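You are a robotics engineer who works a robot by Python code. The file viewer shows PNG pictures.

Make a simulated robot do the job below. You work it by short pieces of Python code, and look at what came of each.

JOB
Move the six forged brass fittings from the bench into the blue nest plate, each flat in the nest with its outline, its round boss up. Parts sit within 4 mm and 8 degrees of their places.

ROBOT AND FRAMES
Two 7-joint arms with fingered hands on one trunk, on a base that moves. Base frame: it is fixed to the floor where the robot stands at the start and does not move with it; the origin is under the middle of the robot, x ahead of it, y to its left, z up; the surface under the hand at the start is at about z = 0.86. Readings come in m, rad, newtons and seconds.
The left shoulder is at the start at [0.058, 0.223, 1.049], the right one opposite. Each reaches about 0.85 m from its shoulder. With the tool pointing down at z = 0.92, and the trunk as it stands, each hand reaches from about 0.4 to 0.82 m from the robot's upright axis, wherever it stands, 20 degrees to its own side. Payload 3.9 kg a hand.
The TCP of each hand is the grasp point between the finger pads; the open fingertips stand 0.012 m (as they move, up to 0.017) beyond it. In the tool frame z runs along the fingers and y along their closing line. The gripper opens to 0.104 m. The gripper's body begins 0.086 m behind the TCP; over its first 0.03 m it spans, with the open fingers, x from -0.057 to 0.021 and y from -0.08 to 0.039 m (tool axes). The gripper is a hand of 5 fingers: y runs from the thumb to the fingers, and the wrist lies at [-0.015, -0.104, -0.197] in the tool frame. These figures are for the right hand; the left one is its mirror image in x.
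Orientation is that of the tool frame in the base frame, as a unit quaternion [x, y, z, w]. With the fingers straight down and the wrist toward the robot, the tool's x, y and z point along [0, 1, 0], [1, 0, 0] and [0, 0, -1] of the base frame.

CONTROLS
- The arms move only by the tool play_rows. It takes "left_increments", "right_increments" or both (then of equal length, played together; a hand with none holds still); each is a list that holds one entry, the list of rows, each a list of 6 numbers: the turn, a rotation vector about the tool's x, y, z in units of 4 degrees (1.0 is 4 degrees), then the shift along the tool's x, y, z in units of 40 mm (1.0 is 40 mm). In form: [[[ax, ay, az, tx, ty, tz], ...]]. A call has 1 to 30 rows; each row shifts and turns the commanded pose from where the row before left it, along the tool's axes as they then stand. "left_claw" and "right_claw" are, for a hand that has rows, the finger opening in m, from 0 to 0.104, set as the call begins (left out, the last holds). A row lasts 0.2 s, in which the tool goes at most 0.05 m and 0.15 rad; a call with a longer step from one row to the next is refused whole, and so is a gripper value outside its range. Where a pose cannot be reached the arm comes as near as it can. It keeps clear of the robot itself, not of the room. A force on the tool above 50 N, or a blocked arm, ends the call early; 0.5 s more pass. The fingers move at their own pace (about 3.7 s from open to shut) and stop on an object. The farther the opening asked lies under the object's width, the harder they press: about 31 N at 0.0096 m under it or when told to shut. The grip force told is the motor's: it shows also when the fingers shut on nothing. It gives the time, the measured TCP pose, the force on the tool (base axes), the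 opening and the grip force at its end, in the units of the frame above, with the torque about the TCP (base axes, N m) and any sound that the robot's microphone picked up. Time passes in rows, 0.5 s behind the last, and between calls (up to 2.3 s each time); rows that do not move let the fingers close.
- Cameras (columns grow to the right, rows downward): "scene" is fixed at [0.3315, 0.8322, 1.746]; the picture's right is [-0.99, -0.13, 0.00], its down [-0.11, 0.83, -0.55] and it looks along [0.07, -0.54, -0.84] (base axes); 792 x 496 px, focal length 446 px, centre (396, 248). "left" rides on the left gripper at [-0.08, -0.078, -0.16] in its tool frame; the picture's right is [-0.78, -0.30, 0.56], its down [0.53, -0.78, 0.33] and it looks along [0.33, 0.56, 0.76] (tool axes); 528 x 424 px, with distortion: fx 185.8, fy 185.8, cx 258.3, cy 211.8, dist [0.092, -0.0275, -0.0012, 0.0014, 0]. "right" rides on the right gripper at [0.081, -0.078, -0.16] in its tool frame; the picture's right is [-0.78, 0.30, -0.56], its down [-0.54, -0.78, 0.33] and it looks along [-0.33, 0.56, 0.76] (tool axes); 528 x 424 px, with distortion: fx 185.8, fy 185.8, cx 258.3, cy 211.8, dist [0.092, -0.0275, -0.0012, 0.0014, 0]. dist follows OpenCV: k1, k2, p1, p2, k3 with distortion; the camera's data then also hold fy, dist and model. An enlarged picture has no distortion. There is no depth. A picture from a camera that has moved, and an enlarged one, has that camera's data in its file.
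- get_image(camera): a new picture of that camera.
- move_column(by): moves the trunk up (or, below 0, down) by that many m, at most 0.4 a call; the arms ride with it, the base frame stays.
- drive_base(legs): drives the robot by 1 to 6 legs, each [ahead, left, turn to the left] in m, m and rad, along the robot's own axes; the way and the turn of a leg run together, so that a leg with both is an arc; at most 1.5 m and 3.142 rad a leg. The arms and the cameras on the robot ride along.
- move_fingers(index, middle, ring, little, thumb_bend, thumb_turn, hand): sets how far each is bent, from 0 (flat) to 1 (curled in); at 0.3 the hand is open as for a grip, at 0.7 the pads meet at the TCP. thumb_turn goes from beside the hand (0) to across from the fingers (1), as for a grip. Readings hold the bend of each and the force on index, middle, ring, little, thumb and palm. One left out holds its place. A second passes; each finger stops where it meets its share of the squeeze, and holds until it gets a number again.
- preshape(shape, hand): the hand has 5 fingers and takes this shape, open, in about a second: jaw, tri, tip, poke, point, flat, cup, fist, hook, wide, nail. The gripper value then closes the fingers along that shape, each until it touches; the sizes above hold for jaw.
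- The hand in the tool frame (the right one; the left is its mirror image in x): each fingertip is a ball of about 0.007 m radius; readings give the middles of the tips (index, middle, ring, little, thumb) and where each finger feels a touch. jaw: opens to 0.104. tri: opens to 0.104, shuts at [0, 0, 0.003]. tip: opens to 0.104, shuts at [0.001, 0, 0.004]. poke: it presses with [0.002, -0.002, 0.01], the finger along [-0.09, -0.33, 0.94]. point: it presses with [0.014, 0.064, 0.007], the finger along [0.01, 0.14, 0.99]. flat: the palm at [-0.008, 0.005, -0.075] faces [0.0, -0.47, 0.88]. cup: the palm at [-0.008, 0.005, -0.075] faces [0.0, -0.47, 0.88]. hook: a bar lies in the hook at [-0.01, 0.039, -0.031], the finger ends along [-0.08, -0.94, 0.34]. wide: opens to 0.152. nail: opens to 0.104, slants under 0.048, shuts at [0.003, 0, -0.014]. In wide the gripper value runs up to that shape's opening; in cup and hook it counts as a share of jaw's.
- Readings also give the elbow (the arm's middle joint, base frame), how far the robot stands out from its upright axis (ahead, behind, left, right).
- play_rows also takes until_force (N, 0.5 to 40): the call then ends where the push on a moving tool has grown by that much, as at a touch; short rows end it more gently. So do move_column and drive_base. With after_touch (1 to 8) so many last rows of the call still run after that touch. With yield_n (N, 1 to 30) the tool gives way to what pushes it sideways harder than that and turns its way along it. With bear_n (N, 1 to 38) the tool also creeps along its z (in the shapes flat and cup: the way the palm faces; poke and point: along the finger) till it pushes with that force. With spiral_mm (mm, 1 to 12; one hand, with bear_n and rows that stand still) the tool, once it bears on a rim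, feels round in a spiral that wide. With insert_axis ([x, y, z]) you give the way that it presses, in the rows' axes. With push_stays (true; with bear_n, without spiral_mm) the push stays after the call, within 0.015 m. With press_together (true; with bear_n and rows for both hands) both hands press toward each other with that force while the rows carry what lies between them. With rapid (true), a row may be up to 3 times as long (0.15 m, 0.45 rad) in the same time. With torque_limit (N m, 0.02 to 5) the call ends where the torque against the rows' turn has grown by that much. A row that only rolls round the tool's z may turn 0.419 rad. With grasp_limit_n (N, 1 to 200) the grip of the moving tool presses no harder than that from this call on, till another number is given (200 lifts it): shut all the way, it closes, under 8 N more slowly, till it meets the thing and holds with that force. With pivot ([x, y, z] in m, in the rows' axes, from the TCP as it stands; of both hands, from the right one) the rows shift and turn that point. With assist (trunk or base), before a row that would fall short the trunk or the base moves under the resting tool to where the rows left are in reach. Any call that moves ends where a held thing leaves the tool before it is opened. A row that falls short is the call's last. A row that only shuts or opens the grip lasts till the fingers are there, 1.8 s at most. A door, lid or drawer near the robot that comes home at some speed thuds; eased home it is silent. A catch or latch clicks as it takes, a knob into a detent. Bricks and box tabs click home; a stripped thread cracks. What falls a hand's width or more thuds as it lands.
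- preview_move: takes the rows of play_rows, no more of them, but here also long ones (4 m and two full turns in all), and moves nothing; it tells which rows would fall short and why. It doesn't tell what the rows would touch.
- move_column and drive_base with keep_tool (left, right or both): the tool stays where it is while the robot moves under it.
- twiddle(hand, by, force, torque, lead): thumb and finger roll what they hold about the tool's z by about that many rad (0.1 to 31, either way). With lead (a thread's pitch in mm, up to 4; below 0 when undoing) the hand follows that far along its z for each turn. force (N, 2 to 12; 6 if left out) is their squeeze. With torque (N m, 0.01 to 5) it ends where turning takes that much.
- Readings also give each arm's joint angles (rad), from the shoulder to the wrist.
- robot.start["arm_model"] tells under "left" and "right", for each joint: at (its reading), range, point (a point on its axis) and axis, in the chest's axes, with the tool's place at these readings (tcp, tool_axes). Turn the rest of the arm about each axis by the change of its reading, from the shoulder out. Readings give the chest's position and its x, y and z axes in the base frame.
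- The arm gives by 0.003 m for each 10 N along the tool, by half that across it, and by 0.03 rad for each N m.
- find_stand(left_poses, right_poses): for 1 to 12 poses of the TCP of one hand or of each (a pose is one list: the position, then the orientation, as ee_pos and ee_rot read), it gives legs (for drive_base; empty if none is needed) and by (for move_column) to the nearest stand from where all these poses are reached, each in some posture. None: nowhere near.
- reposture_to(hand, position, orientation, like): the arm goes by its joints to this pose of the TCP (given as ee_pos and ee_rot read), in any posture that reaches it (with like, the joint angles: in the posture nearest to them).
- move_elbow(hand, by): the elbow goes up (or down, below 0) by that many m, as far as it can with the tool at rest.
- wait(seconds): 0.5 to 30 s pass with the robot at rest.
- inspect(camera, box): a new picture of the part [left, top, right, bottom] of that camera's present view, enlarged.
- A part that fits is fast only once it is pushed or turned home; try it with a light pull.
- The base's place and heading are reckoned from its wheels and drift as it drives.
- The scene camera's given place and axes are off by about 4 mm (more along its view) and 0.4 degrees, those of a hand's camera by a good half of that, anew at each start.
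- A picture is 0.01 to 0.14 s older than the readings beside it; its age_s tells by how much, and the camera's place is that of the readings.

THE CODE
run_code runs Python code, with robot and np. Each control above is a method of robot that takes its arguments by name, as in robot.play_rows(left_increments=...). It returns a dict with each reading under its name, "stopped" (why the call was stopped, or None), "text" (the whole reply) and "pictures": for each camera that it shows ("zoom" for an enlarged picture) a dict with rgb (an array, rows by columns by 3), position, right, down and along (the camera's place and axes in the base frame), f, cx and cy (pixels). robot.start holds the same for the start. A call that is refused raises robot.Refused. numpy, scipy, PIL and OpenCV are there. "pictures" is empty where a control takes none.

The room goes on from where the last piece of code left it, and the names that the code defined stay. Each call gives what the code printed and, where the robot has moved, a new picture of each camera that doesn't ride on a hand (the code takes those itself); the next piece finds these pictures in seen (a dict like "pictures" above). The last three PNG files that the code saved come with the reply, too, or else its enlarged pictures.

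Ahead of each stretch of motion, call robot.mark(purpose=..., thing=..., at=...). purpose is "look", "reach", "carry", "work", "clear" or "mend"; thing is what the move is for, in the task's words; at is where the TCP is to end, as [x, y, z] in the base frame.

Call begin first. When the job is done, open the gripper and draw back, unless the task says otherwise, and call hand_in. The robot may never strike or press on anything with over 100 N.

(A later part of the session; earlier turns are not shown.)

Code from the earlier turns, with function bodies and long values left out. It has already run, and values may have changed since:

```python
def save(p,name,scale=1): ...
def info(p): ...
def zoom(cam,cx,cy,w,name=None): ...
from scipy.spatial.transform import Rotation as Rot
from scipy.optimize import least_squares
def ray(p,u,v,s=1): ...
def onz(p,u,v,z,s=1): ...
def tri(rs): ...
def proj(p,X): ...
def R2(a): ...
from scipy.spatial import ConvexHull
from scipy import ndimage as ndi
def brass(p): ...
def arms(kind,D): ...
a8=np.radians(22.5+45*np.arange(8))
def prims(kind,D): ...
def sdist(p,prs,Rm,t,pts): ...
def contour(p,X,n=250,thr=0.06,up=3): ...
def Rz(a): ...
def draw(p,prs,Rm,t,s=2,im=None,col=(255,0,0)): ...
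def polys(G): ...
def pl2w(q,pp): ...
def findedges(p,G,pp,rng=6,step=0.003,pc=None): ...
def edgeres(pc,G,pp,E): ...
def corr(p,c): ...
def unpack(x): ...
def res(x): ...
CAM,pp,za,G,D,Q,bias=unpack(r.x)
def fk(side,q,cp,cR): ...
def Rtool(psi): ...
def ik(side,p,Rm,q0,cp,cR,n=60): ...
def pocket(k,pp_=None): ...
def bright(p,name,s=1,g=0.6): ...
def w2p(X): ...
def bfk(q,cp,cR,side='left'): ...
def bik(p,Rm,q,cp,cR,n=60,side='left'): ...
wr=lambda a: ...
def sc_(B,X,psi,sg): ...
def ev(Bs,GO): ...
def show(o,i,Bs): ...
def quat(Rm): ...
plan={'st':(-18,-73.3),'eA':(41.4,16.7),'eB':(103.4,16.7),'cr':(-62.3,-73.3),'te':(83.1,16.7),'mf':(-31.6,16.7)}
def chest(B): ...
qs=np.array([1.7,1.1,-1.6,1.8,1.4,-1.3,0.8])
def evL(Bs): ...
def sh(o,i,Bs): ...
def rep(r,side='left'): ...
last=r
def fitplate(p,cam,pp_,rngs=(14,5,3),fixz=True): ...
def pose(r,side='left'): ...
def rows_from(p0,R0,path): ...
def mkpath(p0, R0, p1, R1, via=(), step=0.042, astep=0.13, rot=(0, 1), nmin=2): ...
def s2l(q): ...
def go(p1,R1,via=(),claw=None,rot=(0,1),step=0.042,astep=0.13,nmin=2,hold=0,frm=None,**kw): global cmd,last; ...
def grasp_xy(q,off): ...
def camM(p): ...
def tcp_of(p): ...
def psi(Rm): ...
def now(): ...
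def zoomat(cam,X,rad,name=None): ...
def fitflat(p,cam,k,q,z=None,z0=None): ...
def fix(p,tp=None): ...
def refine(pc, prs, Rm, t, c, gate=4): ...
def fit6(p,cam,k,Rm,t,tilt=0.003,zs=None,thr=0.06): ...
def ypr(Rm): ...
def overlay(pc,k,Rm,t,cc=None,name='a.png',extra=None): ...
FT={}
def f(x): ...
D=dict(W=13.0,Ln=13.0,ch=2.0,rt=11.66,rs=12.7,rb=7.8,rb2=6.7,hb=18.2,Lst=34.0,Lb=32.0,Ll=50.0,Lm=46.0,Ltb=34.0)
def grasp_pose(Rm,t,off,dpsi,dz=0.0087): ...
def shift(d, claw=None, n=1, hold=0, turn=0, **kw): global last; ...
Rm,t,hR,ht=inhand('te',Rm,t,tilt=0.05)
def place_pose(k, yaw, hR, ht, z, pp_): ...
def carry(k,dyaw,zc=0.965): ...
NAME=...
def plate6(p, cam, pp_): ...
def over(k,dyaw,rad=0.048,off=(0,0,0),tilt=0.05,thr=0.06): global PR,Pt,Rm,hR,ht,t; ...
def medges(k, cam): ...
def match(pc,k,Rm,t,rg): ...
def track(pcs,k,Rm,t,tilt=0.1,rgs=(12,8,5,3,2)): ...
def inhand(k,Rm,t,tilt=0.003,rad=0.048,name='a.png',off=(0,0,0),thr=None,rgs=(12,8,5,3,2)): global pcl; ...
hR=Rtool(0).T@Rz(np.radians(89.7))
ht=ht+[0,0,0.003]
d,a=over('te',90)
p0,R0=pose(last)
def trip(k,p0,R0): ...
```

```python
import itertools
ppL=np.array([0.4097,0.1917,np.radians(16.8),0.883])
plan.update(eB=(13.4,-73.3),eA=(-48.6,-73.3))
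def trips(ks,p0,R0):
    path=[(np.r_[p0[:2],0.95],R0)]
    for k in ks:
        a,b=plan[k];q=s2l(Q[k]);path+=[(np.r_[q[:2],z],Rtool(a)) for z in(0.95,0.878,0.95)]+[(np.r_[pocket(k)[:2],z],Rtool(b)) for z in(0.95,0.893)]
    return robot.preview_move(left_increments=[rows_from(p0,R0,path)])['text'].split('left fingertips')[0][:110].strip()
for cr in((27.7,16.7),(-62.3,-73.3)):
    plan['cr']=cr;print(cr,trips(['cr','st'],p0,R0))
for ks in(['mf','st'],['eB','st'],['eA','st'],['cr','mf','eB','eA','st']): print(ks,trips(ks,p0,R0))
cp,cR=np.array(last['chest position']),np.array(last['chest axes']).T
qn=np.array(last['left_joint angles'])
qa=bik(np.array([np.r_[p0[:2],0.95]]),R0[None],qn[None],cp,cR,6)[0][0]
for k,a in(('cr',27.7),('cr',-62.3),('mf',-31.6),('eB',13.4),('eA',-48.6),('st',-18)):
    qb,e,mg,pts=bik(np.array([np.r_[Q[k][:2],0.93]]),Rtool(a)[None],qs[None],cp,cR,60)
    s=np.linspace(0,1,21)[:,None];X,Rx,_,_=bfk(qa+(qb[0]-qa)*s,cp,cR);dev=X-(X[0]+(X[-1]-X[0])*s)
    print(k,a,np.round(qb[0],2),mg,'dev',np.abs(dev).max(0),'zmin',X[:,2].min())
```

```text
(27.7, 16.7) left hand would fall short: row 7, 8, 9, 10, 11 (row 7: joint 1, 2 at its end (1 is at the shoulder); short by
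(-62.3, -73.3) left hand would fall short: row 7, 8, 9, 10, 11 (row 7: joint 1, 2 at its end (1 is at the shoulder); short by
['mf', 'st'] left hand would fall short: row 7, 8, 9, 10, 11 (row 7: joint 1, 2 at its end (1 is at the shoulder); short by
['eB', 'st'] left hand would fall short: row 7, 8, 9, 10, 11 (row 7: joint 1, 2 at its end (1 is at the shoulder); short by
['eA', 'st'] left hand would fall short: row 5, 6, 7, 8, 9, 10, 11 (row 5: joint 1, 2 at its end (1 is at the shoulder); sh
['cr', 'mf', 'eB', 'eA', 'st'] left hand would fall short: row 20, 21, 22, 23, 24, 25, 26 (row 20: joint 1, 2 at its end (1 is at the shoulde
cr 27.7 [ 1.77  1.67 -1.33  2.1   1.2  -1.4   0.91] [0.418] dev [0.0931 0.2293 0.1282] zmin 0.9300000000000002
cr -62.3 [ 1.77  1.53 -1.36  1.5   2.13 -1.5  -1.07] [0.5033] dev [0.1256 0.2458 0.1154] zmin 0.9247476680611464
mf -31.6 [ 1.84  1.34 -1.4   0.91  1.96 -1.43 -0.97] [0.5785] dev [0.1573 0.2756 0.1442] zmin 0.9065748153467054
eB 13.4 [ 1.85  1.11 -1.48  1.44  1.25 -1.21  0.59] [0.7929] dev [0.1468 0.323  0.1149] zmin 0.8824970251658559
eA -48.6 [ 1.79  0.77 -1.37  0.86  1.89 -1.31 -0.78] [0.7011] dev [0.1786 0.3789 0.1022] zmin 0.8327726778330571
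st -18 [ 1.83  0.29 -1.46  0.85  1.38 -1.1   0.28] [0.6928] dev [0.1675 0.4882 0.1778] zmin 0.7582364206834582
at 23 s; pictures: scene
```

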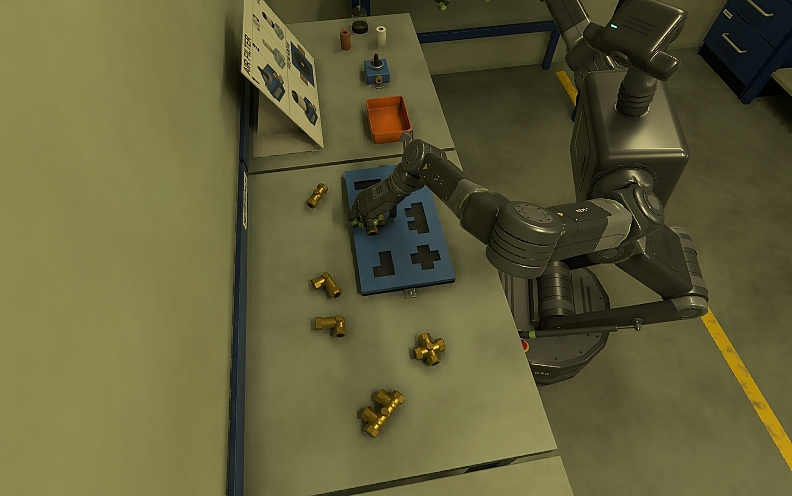

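```python
GR={'cr':((0,0),0),'eB':((18.65,0),0),'eA':((19.0,-5.5),180),'st':((0,0),-90)}
def reach(k,claw,zc=0.955,zh=0.912):
    global Rm,t,hR,ht
    q=s2l(Q[k]);gp,gR=grasp_pose(Rz(q[2]),np.r_[q[:2],0.874],*GR[k],dz=0.0045);p0=pose(last)[0]
    robot.mark(purpose='reach',thing=NAME[k],at=gp.tolist())
    go(np.r_[gp[:2],zh],gR,via=[[*p0[:2],zc-0.025],[*(p0[:2]*.95+gp[:2]*.05),zc],[*(p0[:2]*.08+gp[:2]*.92),zc],[*gp[:2],zc-0.02]],rot=(0.13,0.92),claw=claw)
    Rm,t,hR,ht=inhand(k,Rz(q[2]),np.r_[q[:2],0.874],off=OFF.get(k,(0,0,0)),rad=RAD.get(k,0.048),rgs=(16,12,8,5,3,2))
OFF={'eB':(18,8,0),'eA':(18,-8,0),'mf':(0,6,0)};RAD={'mf':0.058}
reach('cr',0.080)
print(last['left_elbow'])
```

```text
t 26.9 stop None pos [0.3013, 0.5016, 0.9119] psi 27.58 z [-0.0062  0.0014 -1.    ] F [-0.4, -0.1, 0.8] w 0.0787 gf 0.0 [0.0, 0.0, 0.1, 0.0, 0.1, 0.0]
  tips [[-0.0083, 0.0473, 0.0037], [0.009, 0.0469, 0.0045], [0.0248, -0.0075, -0.0567], [0.0355, -0.0088, -0.0624], [0.0005, -0.048, 0.0032]] q [-0.382, 1.435, 0.845, 2.11, 1.112, -1.478, 0.881]
   left joints allow a turn about the tool's z of [3.491, -2.269]
  rows 12 err mm [ 0.1309 -0.7639 -0.1   ] deg [ 0.0794  0.3537 -0.2337]
cr world [0.3021 0.5021 0.8746] [27.8771  0.0791  0.002 ] fit 0.14 389 | in tool mm [-0.124   1.0976 37.3448] rel yaw -0.30
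[-0.0628, 0.577, 1.0176]
at 27 s; pictures: scene, a.png
```

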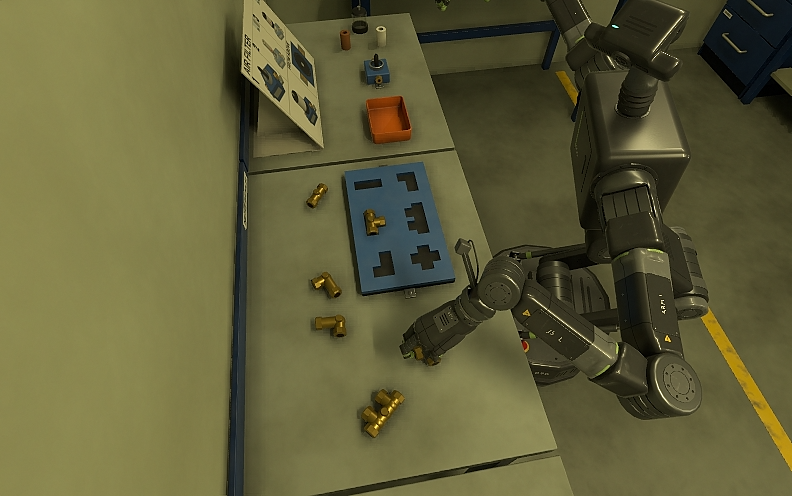

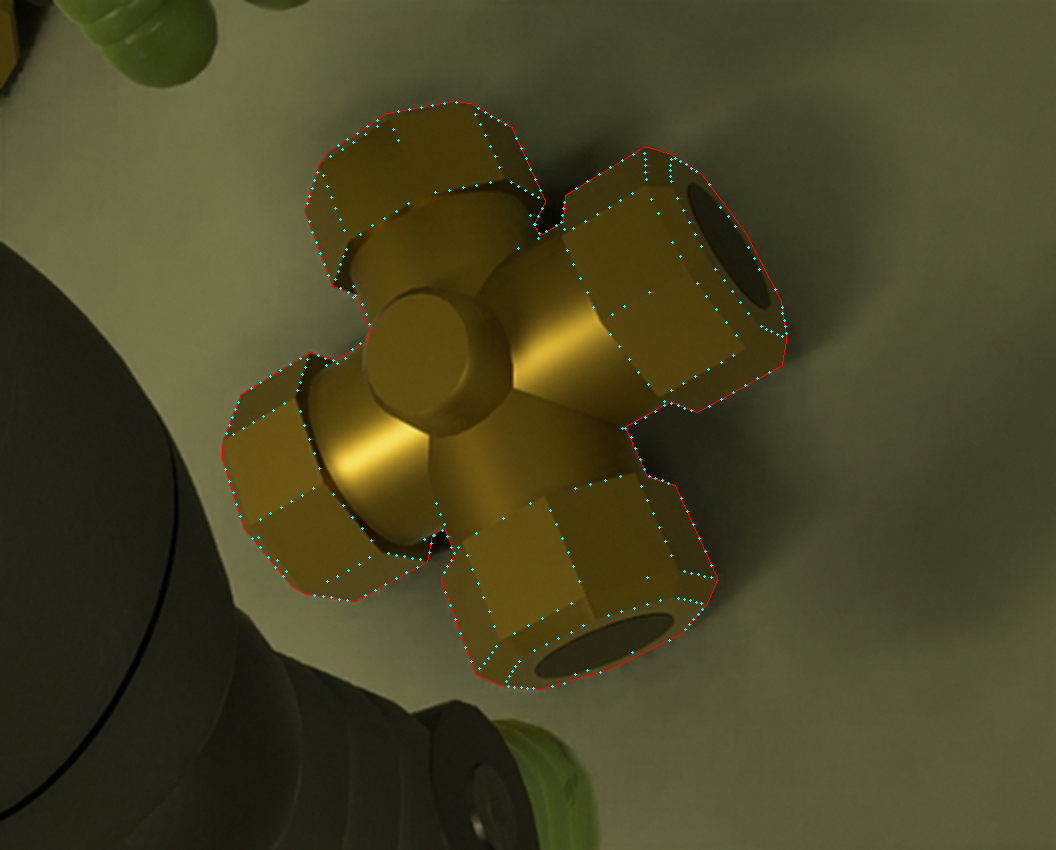

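```python
def descend(k,dz,dx=0.0003):
    global Rm,t,hR,ht
    gp,gR=grasp_pose(Rm,t,*GR[k],dz=dz); gp=gp-gR[:,0]*dx; p0,R0=pose(last)
    go(gp,Rz(np.radians(wr(psi(gR)-psi(R0))))@R0,step=0.02)
    Rm,t,hR,ht=inhand(k,Rm,t,off=OFF.get(k,(0,0,0)),rad=RAD.get(k,0.048))
def close(k,w,f):
    global Rm,t,hR,ht
    shift([0,0,0],claw=w,hold=1,grasp_limit_n=f)
    Rm,t,hR,ht=inhand(k,Rm,t,tilt=0.05,off=OFF.get(k,(0,0,0)),rad=RAD.get(k,0.048))
descend('cr',0.0062)
if abs(ht[0]-0.0003)<0.001 and abs(ht[2]-0.0062)<0.0016: close('cr',0.050,24)
```

```text
t 28.2 stop None pos [0.3025, 0.5028, 0.8806] psi 28.15 z [-0.0045  0.0003 -1.    ] F [-0.3, 0.4, 0.3] w 0.0787 gf 0.0 [0.0, 0.0, 0.1, 0.0, 0.0, 0.1]
  tips [[-0.0083, 0.0473, 0.0037], [0.009, 0.0469, 0.0045], [0.0248, -0.0075, -0.0567], [0.0355, -0.0088, -0.0624], [0.0005, -0.048, 0.0032]] q [-0.476, 1.417, 0.836, 2.121, 1.051, -1.401, 0.92]
   left joints allow a turn about the tool's z of [3.665, -2.618]
  rows 4 err mm [ 0.2599  1.0147 -0.1501] deg [-0.0574 -0.0987  0.2746]
cr world [0.3019 0.5026 0.8746] [27.9895  0.0084 -0.0574] fit 0.18 332 | in tool mm [ 0.0522 -0.5711  6.0492] rel yaw 0.16
t 29.7 stop None pos [0.3023, 0.503, 0.8808] psi 27.99 z [-0.0089  0.0007 -1.    ] F [-0.2, 1.1, -0.6] w 0.0539 gf 17.9 [10.6, 11.1, 0.0, 0.1, 21.9, 0.0]
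  tips [[-0.0089, 0.0376, 0.0034], [0.0084, 0.0364, 0.004], [0.0253, -0.0074, -0.0628], [0.0362, -0.0069, -0.068], [0.0001, -0.0356, 0.0027]] q [-0.476, 1.419, 0.836, 2.121, 1.051, -1.401, 0.92]
   left_mean force [-0.28, -0.36, -0.06]
   left_touch [[-0.0088, 0.032, 0.0039], [0.0082, 0.0326, 0.003], None, None, [-0.0002, -0.0319, 0.0028]]
   right_mean force [0.06, 0.1, -0.25]
   left joints allow a turn about the tool's z of [3.665, -2.618]
  moved mm [-0.2  0.2  0.2]
cr world [0.3018 0.5023 0.8746] [27.7691  0.0795  0.0493] fit 0.18 313 | in tool mm [-0.3633 -0.7278  6.1587] rel yaw 0.23
at 30 s; pictures: scene, a.png
```

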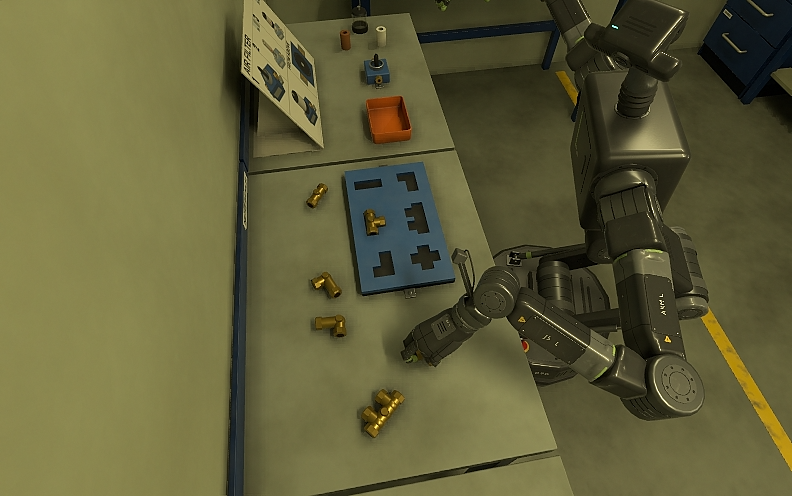

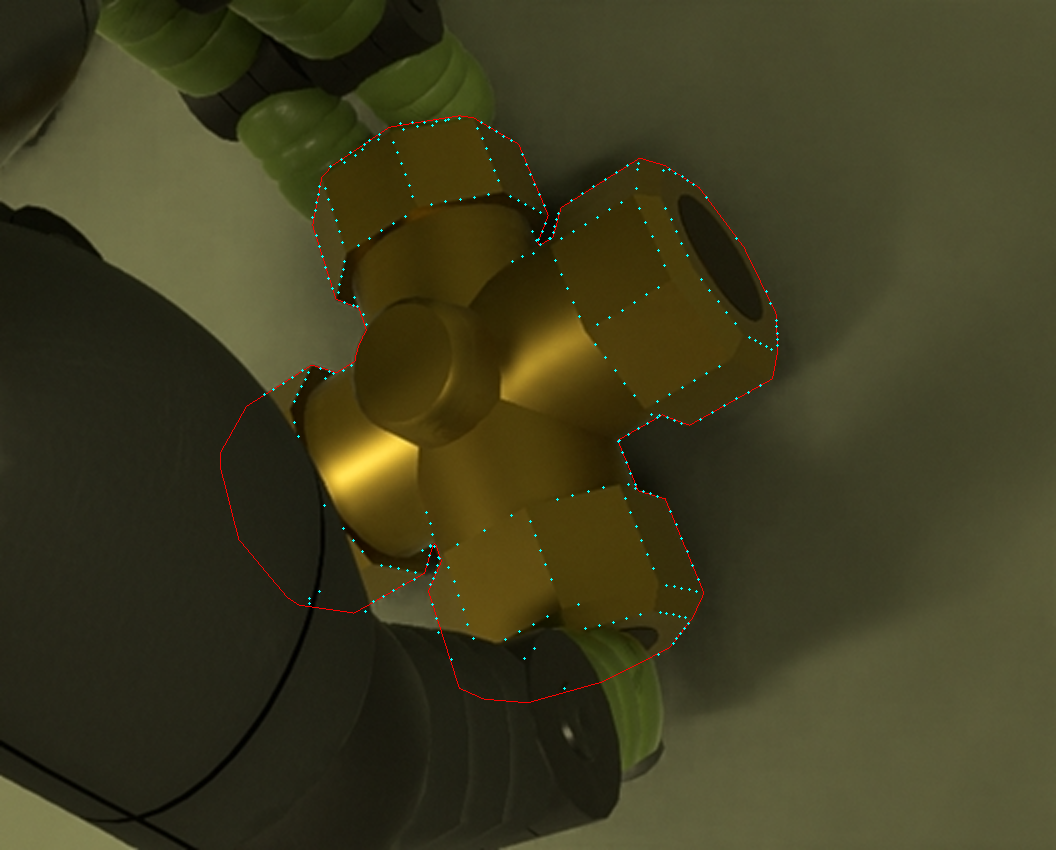

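```python
carry('cr',0,zc=0.95)
d,a=over('cr',0)
```

```text
t 32.2 stop None pos [0.3302, 0.2872, 0.911] psi 16.99 z [ 0.0016 -0.0012 -1.    ] F [0.6, 0.5, -4.2] w 0.0551 gf 19.3 [9.9, 9.6, 0.0, 0.0, 19.6, 0.0]
  tips [[-0.0094, 0.0363, 0.0041], [0.0089, 0.0364, 0.0034], [0.0249, -0.0038, -0.0652], [0.0364, -0.0065, -0.0716], [0.0003, -0.0363, 0.0022]] q [-0.604, 2.089, 0.888, 2.313, 1.204, -1.293, 1.559]
   left_touch [[-0.0093, 0.0318, 0.0045], [0.0087, 0.0312, 0.004], None, None, [-0.001, -0.0318, 0.0028]]
   left joints allow a turn about the tool's z of [4.189, -1.745]
  rows 10 err mm [ 1.0151 -0.7006  0.3413] deg [-0.0681 -0.0921 -0.0307]
cr world [0.3292 0.2863 0.9046] [17.1101 -0.325  -1.5961] fit 0.24 324 | in tool mm [-0.5022 -1.2471  6.3617] rel yaw -0.12
plate [0.4095 0.1924 0.8836] [16.8777  0.1488  0.1929] 263 0.13
part - pocket (plate axes) mm [ 0.3261 -1.7276 20.5013] ypr [ 0.234  -0.473  -1.7897]
tip gaps mm [15.9, 16.6, 84.9, 17.5]
at 32 s; pictures: scene, a.png, b.png
```

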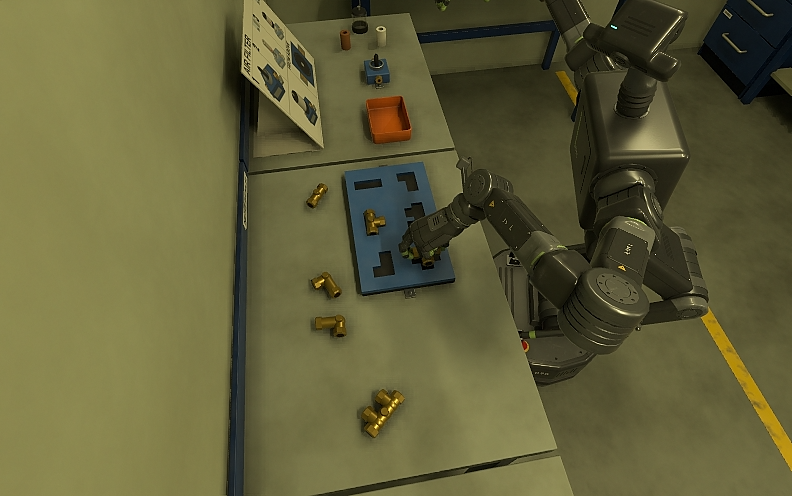

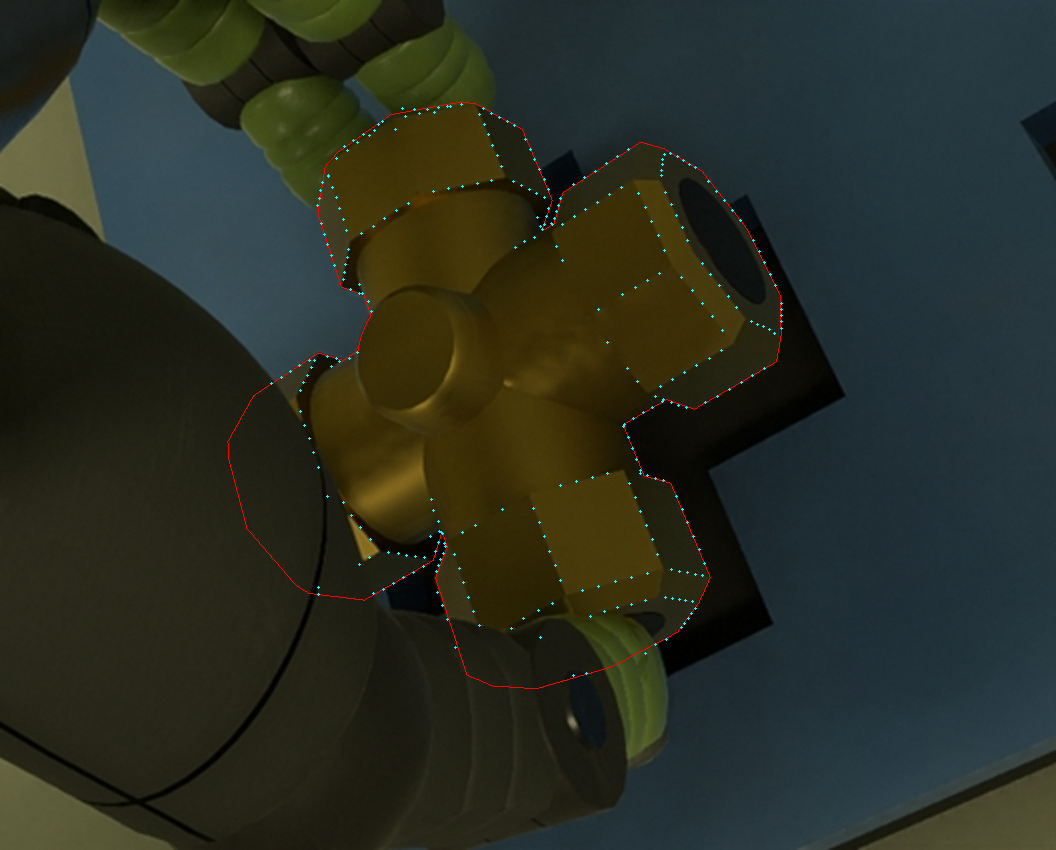

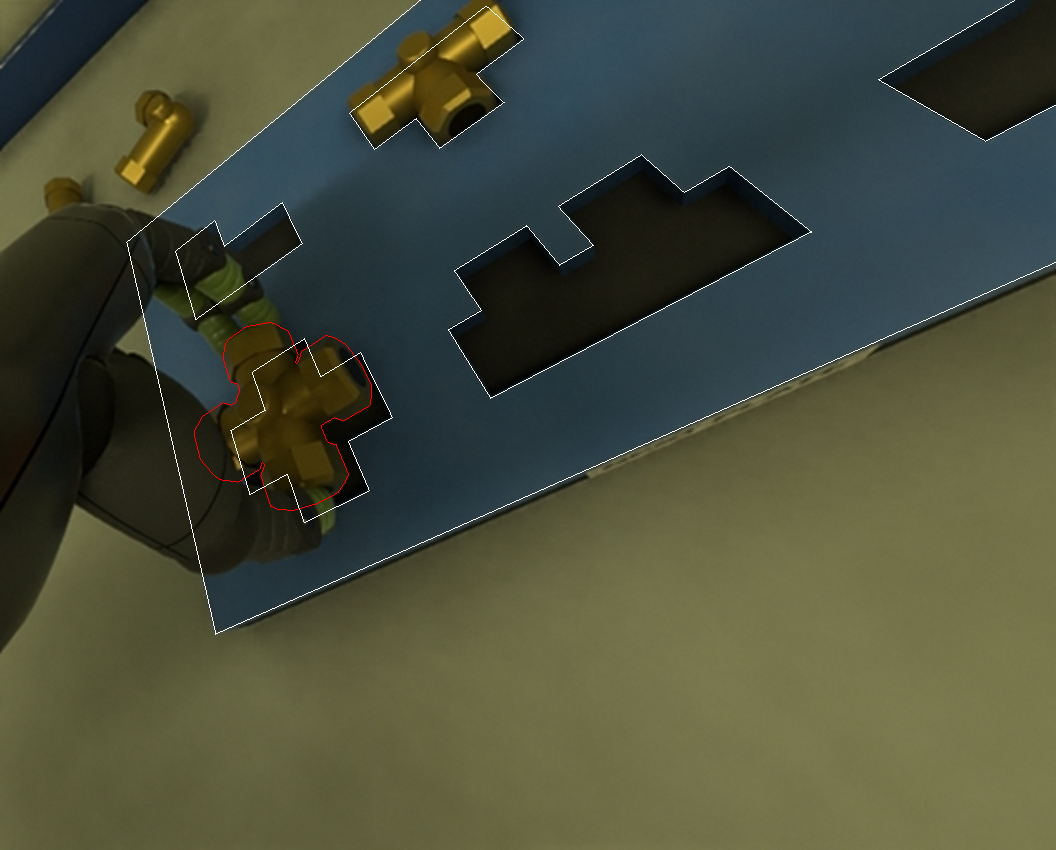

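```python
def lower(d,a,down,level=0):
    global last
    p0,R0=pose(last); Rn=Rz(np.radians(-a[0]))
    if level:
        ax=np.cross(Rm[:,2],PR[:,2]); Rn=Rn@Rot.from_rotvec(ax*level).as_matrix()
    pa=t+Rn@(p0-t)+PR@[-d[0],-d[1],0]
    path=[(pa-PR[:,2]*z,Rn@R0) for z in (0.002,0.005,0.005+(down-0.005)*.4,0.005+(down-0.005)*.75,down)]
    last=robot.play_rows(left_increments=[rows_from(p0,R0,path)+[[0.]*6]],until_force=5); rep(last)
lower(d,a,0.0163)
d,a=over('cr',0)
```

```text
t 34.4 stop None pos [0.33, 0.2899, 0.8939] psi 17.09 z [ 0.0072 -0.0003 -1.    ] F [-0.7, 0.4, -4.5] w 0.0548 gf 15.9 [8.0, 9.0, 0.0, 0.0, 16.9, 0.0]
  tips [[-0.0094, 0.0363, 0.0041], [0.0075, 0.0364, 0.004], [0.0249, -0.0038, -0.0652], [0.0364, -0.0065, -0.0716], [0.0003, -0.0363, 0.0022]] q [-0.632, 2.077, 0.859, 2.33, 1.143, -1.276, 1.588]
   left_touch [[-0.0091, 0.0315, 0.0042], [0.0093, 0.0318, 0.0039], None, None, [0.0005, -0.0324, 0.0025]]
   left joints allow a turn about the tool's z of [4.189, -1.745]
cr world [0.3291 0.289  0.8877] [17.0588 -0.9576 -2.2465] fit 0.23 316 | in tool mm [-0.6224 -1.1945  6.2398] rel yaw 0.03
plate [0.4111 0.1928 0.8829] [17.0389  0.0257  0.1209] 267 0.14
part - pocket (plate axes) mm [-0.248   0.9961  4.4417] ypr [ 0.022  -0.9833 -2.3675]
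tip gaps mm [-0.1, -0.1, 68.7, 1.2]
at 34 s; pictures: scene, a.png, b.png
```

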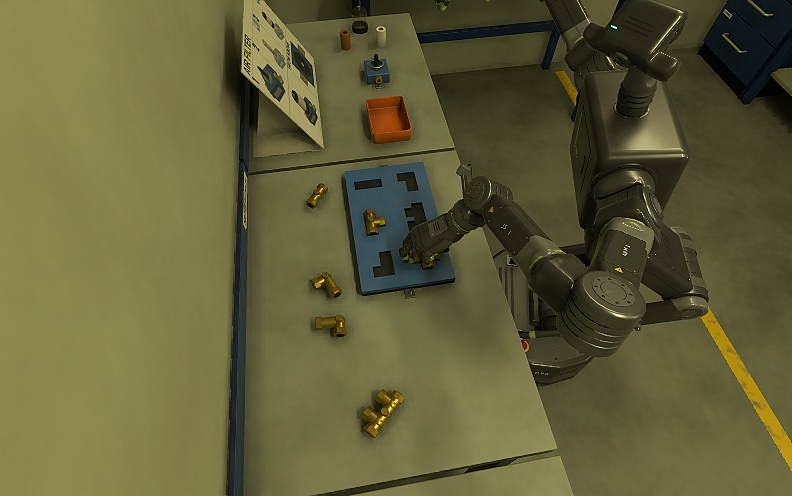

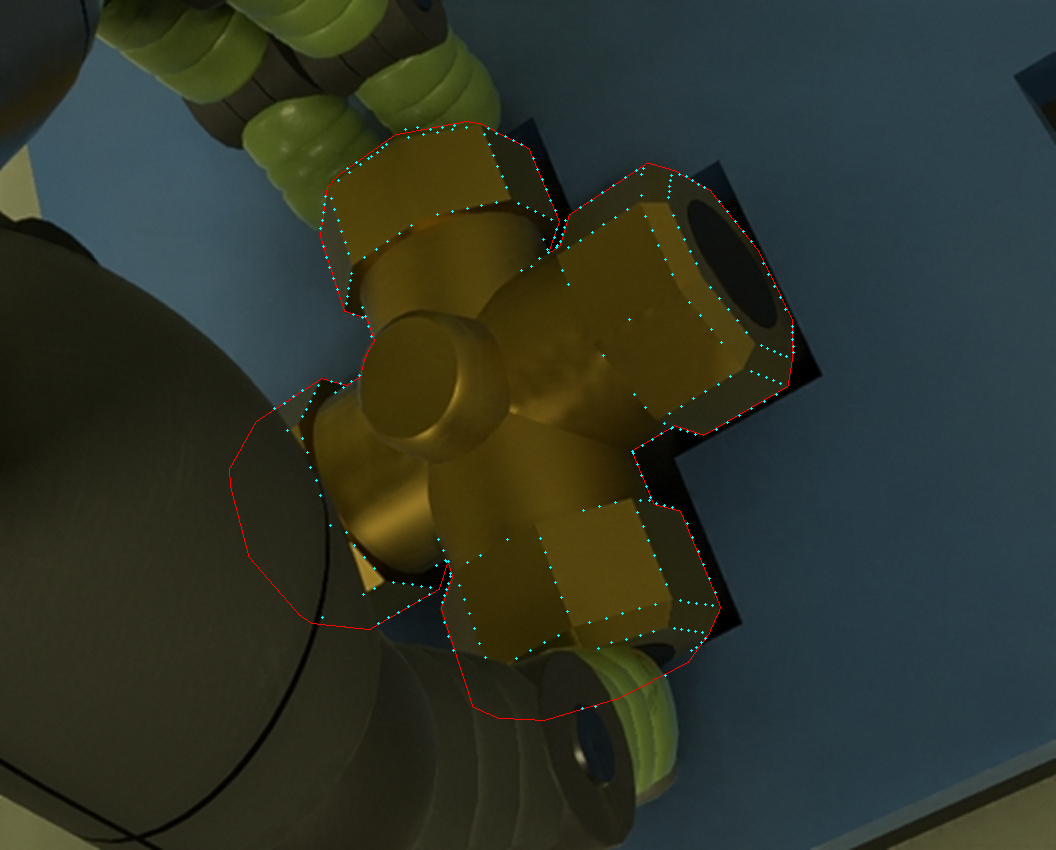

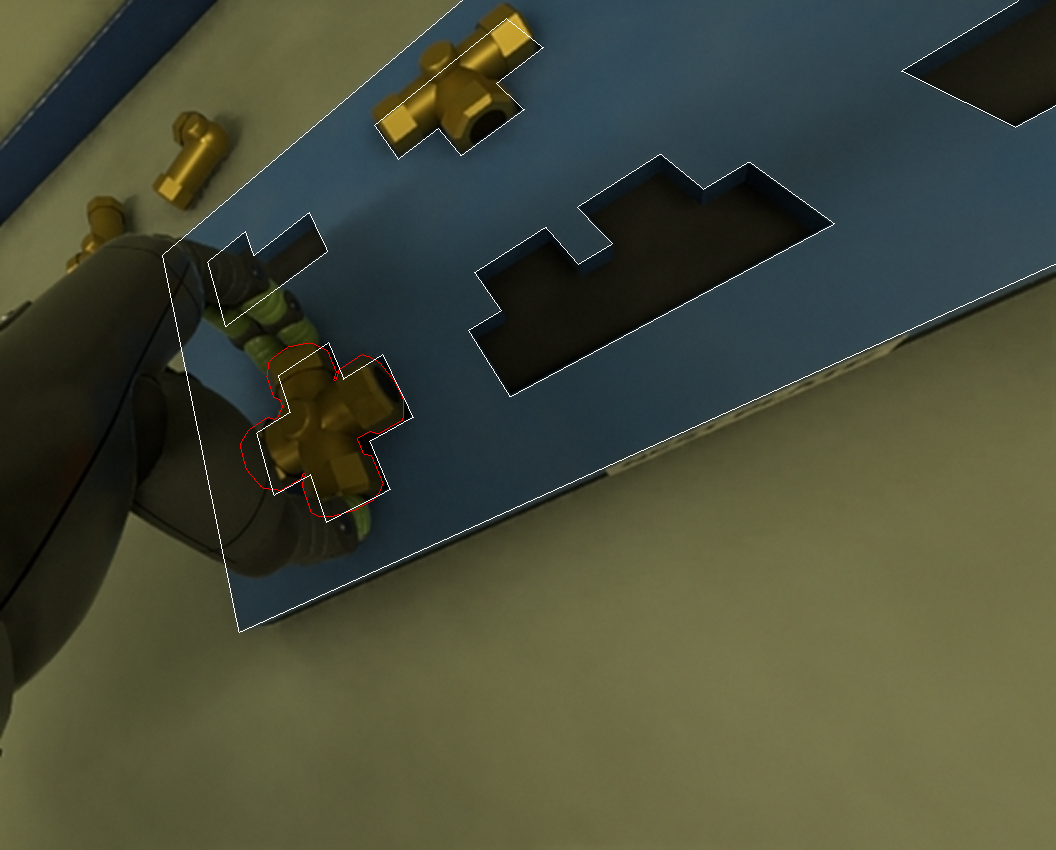

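```python
def release(k,dyaw,w,d):
    global hR,ht
    robot.mark(purpose='clear',thing=NAME[k],at=[float(v) for v in pose(last)[0]])
    tp,tR=pose(last); ht=ht+tR.T@PR@[0,0,0.003-d[2]]; hR=tR.T@PR@Rz(np.radians(dyaw))
    shift([0,0,0],claw=w)
    return over(k,dyaw,off=OFF.get(k,(0,0,0)),rad=RAD.get(k,0.048))
d,a=release('cr',0,0.074,d)
p0,R0=pose(last)
cp,cR=np.array(last['chest position']),np.array(last['chest axes']).T
qn=np.array(last['left_joint angles'])
qa=bik(np.array([np.r_[p0[:2],0.95]]),R0[None],qn[None],cp,cR,6)[0][0]
for k,a_ in(('mf',-31.6),('eB',13.4)):
    qb,e,mg,pts=bik(np.array([np.r_[Q[k][:2],0.93]]),Rtool(a_)[None],qs[None],cp,cR,60)
    s=np.linspace(0,1,21)[:,None];X,Rx,_,_=bfk(qa+(qb[0]-qa)*s,cp,cR);dev=X-(X[0]+(X[-1]-X[0])*s)
    print(k,a_,np.round(qb[0],2),mg,'dev',np.abs(dev).max(0),'zmin',X[:,2].min())
for ks in(['mf','st'],['eB','st'],['eA'],['mf','eB','eA','st'],['eB','mf','eA','st']): print(ks,trips(ks,p0,R0))
```

```text
t 35.9 stop None pos [0.3299, 0.2896, 0.8939] psi 17.09 z [ 0.0072 -0.0003 -1.    ] F [0.5, -0.1, -0.5] w 0.0741 gf 0.1 [0.1, 0.2, 0.0, 0.0, 0.0, 0.0]
  tips [[-0.0092, 0.0439, 0.0043], [0.0078, 0.0449, 0.0045], [0.0247, -0.0059, -0.056], [0.0372, -0.0084, -0.063], [0.0003, -0.0459, 0.0023]] q [-0.632, 2.079, 0.859, 2.33, 1.143, -1.276, 1.59]
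   left_mean force [-0.05, -0.04, -0.72]
   right_mean force [-0.05, 0.28, -0.06]
   left joints allow a turn about the tool's z of [4.189, -1.745]
  moved mm [-0.1 -0.3  0. ]
cr world [0.3284 0.2887 0.8862] [16.8417 -0.0738 -0.1748] fit 0.24 326 | in tool mm [-0.4152 -1.7687  7.6845] rel yaw 0.24
plate [0.4112 0.1927 0.8829] [17.0034  0.0476  0.1184] 270 0.12
part - pocket (plate axes) mm [-1.1049  0.9802  3.0346] ypr [-0.1615 -0.1218 -0.2931]
tip gaps mm [-0.2, -0.5, 59.6, 1.1]
mf -31.6 [ 1.84  1.33 -1.4   0.91  1.96 -1.43 -0.97] [0.5766] dev [0.0574 0.1249 0.0446] zmin 0.9087811705236685
eB 13.4 [ 1.85  1.11 -1.48  1.43  1.25 -1.22  0.59] [0.7903] dev [0.0581 0.149  0.0459] zmin 0.8891394236779693
['mf', 'st'] left hand would fall short: row 7, 8, 9, 10, 11 (row 7: joint 1, 2 at its end (1 is at the shoulder); short by
['eB', 'st'] left hand would fall short: row 7, 8, 9, 10, 11 (row 7: joint 1, 2 at its end (1 is at the shoulder); short by
['eA'] left hand would fall short: row 5, 6 (row 5: joint 1, 2 at its end (1 is at the shoulder); short by 0.01 m and
['mf', 'eB', 'eA', 'st'] left hand would fall short: row 15, 16, 17, 18, 19, 20, 21 (row 15: joint 1, 2 at its end (1 is at the shoulde
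['eB', 'mf', 'eA', 'st'] left hand would fall short: row 15, 16, 17, 18, 19, 20, 21 (row 15: joint 1, 2 at its end (1 is at the shoulde
at 36 s; pictures: scene, a.png, b.png
```

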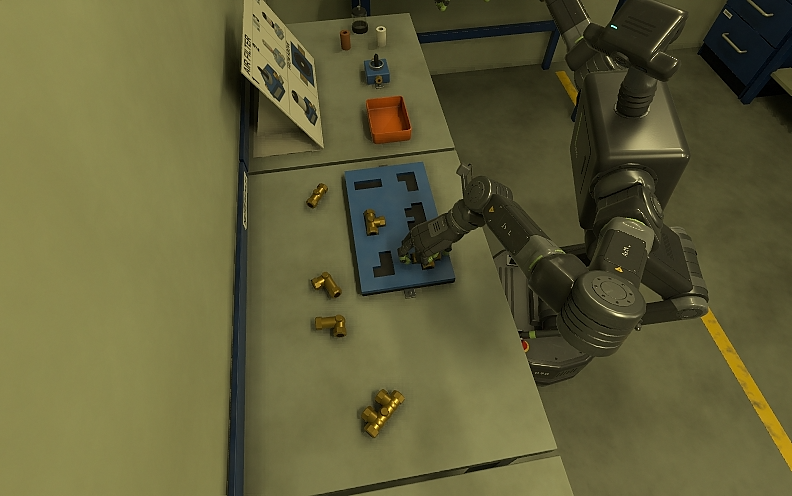

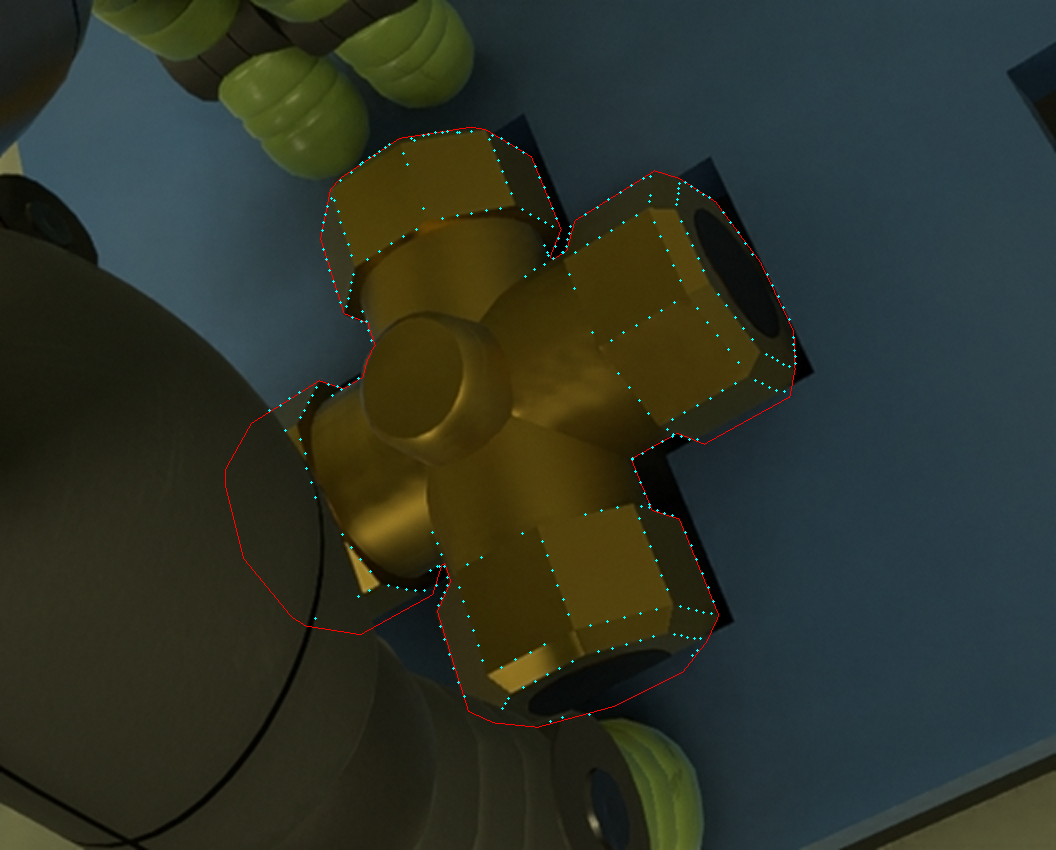

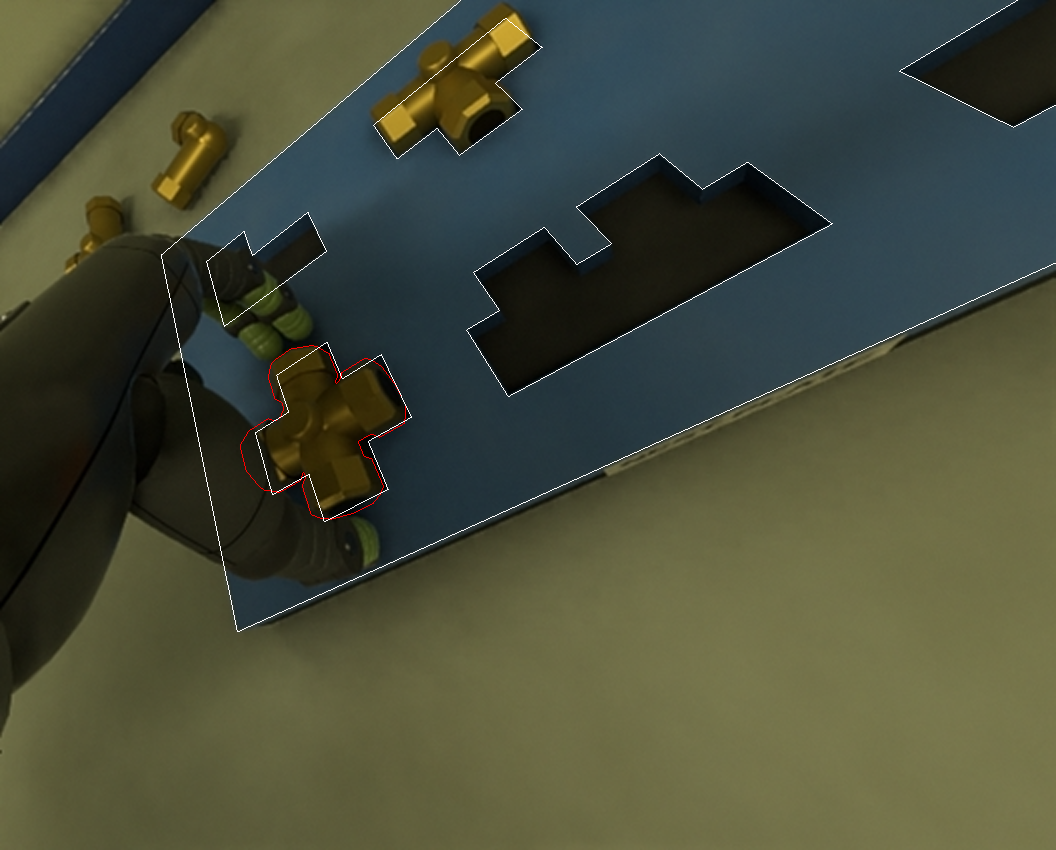

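```python
GR['mf']=((0,9.65),90)
q=s2l(Q['mf']);gp,gR=grasp_pose(Rz(q[2]),np.r_[q[:2],0.874],*GR['mf'],dz=0.0033)
qa=bik(np.array([np.r_[p0[:2],0.965]]),R0[None],qn[None],cp,cR,6)[0][0]
cand=[]
for q1 in (1.0,1.3,1.6,1.9):
    seed=np.array([q1,1.3,0.45-q1,0.95,1.96,-1.43,-0.97])
    qb,e,mg,pts=bik(np.array([np.r_[gp[:2],0.945]]),gR[None],seed[None],cp,cR,6)
    X,Rx,P_,_=bfk(qa+(qb[0]-qa)*s,cp,cR);dev=X-(X[0]+(X[-1]-X[0])*s)
    tips=np.stack([X+Rx@np.array(v) for v in([0,.05,.012],[0,-.05,.012])],1)
    print(np.round(qb[0],2),e,'dev',np.abs(dev).max(0),'tip zmin',tips[...,2].min(),'at',X[tips[...,2].min(1).argmin()],'elbow zmin',P_[:,3,2].min());cand.append(qb[0])
```

```text
[ 1.44  1.21 -0.61  0.88  1.58 -1.63 -0.92] [0.] dev [0.055  0.1439 0.0783] tip zmin 0.9285343760931731 at [0.3542 0.6434 0.9424] elbow zmin 1.019415471851128
[ 1.55  1.26 -0.85  0.88  1.7  -1.57 -0.93] [0.] dev [0.0548 0.1368 0.0661] tip zmin 0.9234035362904859 at [0.3557 0.6375 0.9373] elbow zmin 1.0297660725570434
[ 1.72  1.29 -1.14  0.88  1.83 -1.51 -0.94] [0.] dev [0.0567 0.1319 0.0546] tip zmin 0.9139189055481687 at [0.3453 0.63   0.9291] elbow zmin 1.038775134826944
[ 1.91  1.3  -1.45  0.88  1.95 -1.45 -0.96] [0.] dev [0.0595 0.1277 0.0437] tip zmin 0.900711299858562 at [0.3362 0.6173 0.9173] elbow zmin 1.0441810840117918
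at 36 s; pictures: none, as the robot has not moved
```

```python
robot.mark(purpose='clear',thing=NAME['cr'],at=[float(p0[0]),float(p0[1]),0.965])
go(np.r_[p0[:2],0.965],R0)
robot.mark(purpose='reach',thing=NAME['mf'],at=gp.tolist())
last=robot.reposture_to(hand='left',position=[float(gp[0]),float(gp[1]),0.96],orientation=quat(gR),like=[float(v) for v in cand[2]]);rep(last)
Rm,t,hR,ht=inhand('mf',Rz(q[2]),np.r_[q[:2],0.874],off=OFF['mf'],rad=0.062,rgs=(16,12,8,5,3,2))
p0,R0=pose(last)
for ks in(['mf','st','eA','eB'],['mf','eB','eA','st']): print(ks,trips(ks,p0,R0))
```

```text
t 37.2 stop None pos [0.3285, 0.2886, 0.966] psi 17.09 z [ 0.0072 -0.0003 -1.    ] F [1.0, 0.0, -0.8] w 0.0741 gf 0.0 [0.0, 0.0, 0.0, 0.1, 0.1, 0.0]
  tips [[-0.0092, 0.0439, 0.0043], [0.0078, 0.0449, 0.0045], [0.0248, -0.0075, -0.0561], [0.0356, -0.0088, -0.0613], [-0.0004, -0.0451, 0.0031]] q [-0.49, 2.086, 0.956, 2.262, 1.372, -1.363, 1.445]
   left joints allow a turn about the tool's z of [3.84, -1.745]
  rows 4 err mm [-1.4 -1.   1. ] deg [0. 0. 0.]
t 42.4 stop None pos [0.3816, 0.6328, 0.9598] psi -31.69 z [-0.0019  0.0035 -1.    ] F [-0.2, -0.9, -0.2] w 0.0741 gf 0.0 [0.0, 0.1, 0.0, 0.1, 0.0, 0.0]
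  tips [[-0.0092, 0.0439, 0.0043], [0.0078, 0.0449, 0.0045], [0.0248, -0.0075, -0.0561], [0.0356, -0.0088, -0.0613], [-0.0004, -0.0451, 0.0031]] q [1.7, 1.265, -1.026, 0.874, 1.752, -1.569, -0.913]
mf world [0.3739 0.6394 0.8742] [-121.506     0.048    -0.0677] fit 0.18 375 | in tool mm [ 1.3574 -9.7374 85.6052] rel yaw 89.82
['mf', 'st', 'eA', 'eB'] every row is in reach
['mf', 'eB', 'eA', 'st'] every row is in reach
at 42 s; pictures: scene, a.png
```

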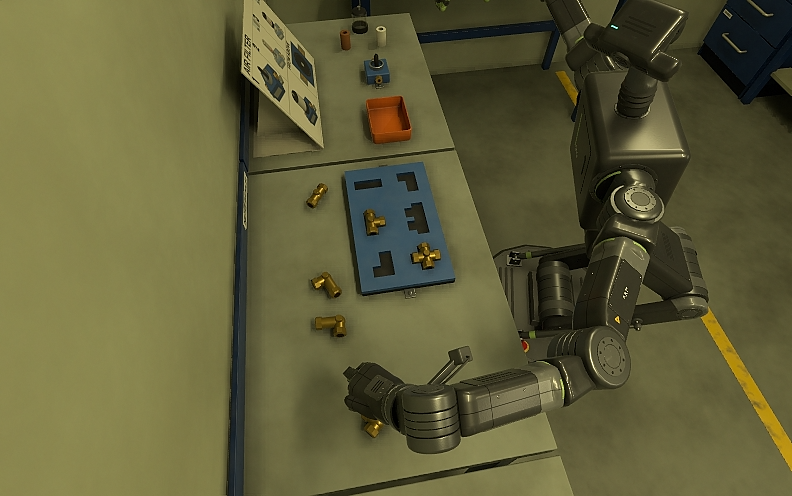

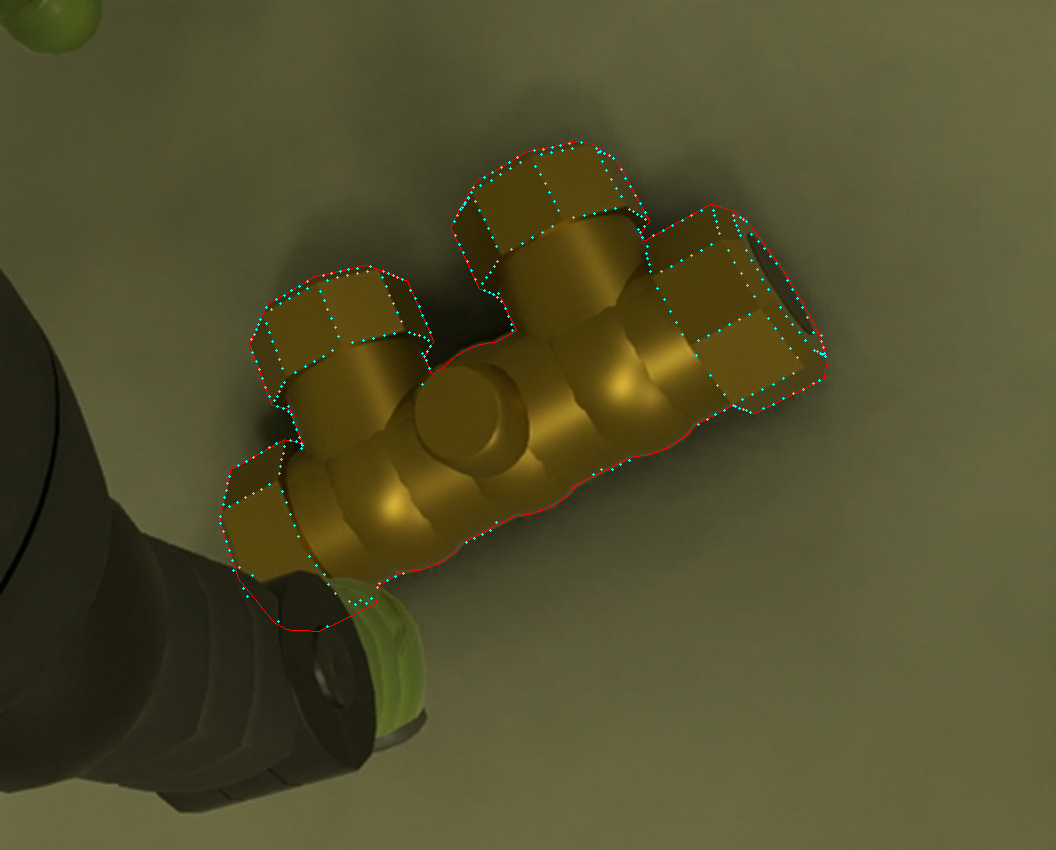

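```python
def descend(k,dz,dx=0.0,claw=None):
    global Rm,t,hR,ht
    gp,gR=grasp_pose(Rm,t,*GR[k],dz=dz); gp=gp-gR[:,0]*dx; p0,R0=pose(last)
    go(gp,Rz(np.radians(wr(psi(gR)-psi(R0))))@R0,step=0.025,claw=claw)
    Rm,t,hR,ht=inhand(k,Rm,t,off=OFF.get(k,(0,0,0)),rad=RAD.get(k,0.048))
descend('mf',0.003,claw=0.060)
if abs(ht[0])<0.0008 and abs(ht[2]-0.003)<0.001: close('mf',0.027,30)
```

```text
t 44.1 stop None pos [0.3822, 0.6336, 0.8777] psi -31.18 z [ 0.0008  0.0027 -1.    ] F [-0.5, -0.4, -0.5] w 0.059 gf 0.1 [0.0, 0.0, 0.0, 0.0, 0.0, 0.1]
  tips [[-0.0083, 0.0359, 0.0039], [0.0081, 0.0371, 0.0039], [0.0248, -0.0075, -0.0561], [0.0365, -0.0091, -0.0611], [0.0001, -0.0388, 0.0031]] q [1.436, 1.33, -1.026, 0.96, 1.892, -1.351, -0.969]
   left joints allow a turn about the tool's z of [0.349, -3.316]
  rows 6 err mm [ 0.1118 -0.7265  0.4678] deg [-0.0435 -0.1569  0.3276]
mf world [0.3739 0.6393 0.875 ] [-121.4662   -0.0243   -0.1259] fit 0.18 257 | in tool mm [  0.5101 -10.0615   2.671 ] rel yaw 90.29
t 45.6 stop None pos [0.3827, 0.634, 0.8773] psi -31.18 z [ 0.0008  0.0027 -1.    ] F [0.5, -0.8, 0.8] w 0.0335 gf 24.0 [14.4, 13.2, 0.0, 0.0, 27.2, 0.1]
  tips [[-0.0092, 0.0266, 0.0041], [0.009, 0.0257, 0.0041], [0.0248, -0.0071, -0.0628], [0.036, -0.0066, -0.0682], [-0.0012, -0.0272, 0.0031]] q [1.44, 1.33, -1.026, 0.958, 1.89, -1.353, -0.969]
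   left_mean force [0.07, -0.42, 0.31]
   left_touch [[-0.0084, 0.0216, 0.0041], [0.0096, 0.0216, 0.0042], None, None, [0.0001, -0.0214, 0.0038]]
   right_mean force [-0.04, -0.06, 0.29]
   left joints allow a turn about the tool's z of [0.349, -3.316]
  moved mm [ 0.5  0.4 -0.4]
mf world [0.3735 0.6404 0.8741] [-121.523     0.0018    0.5069] fit 0.18 257 | in tool mm [  0.7342 -11.1887   3.2074] rel yaw 90.34
at 46 s; pictures: scene, a.png
```

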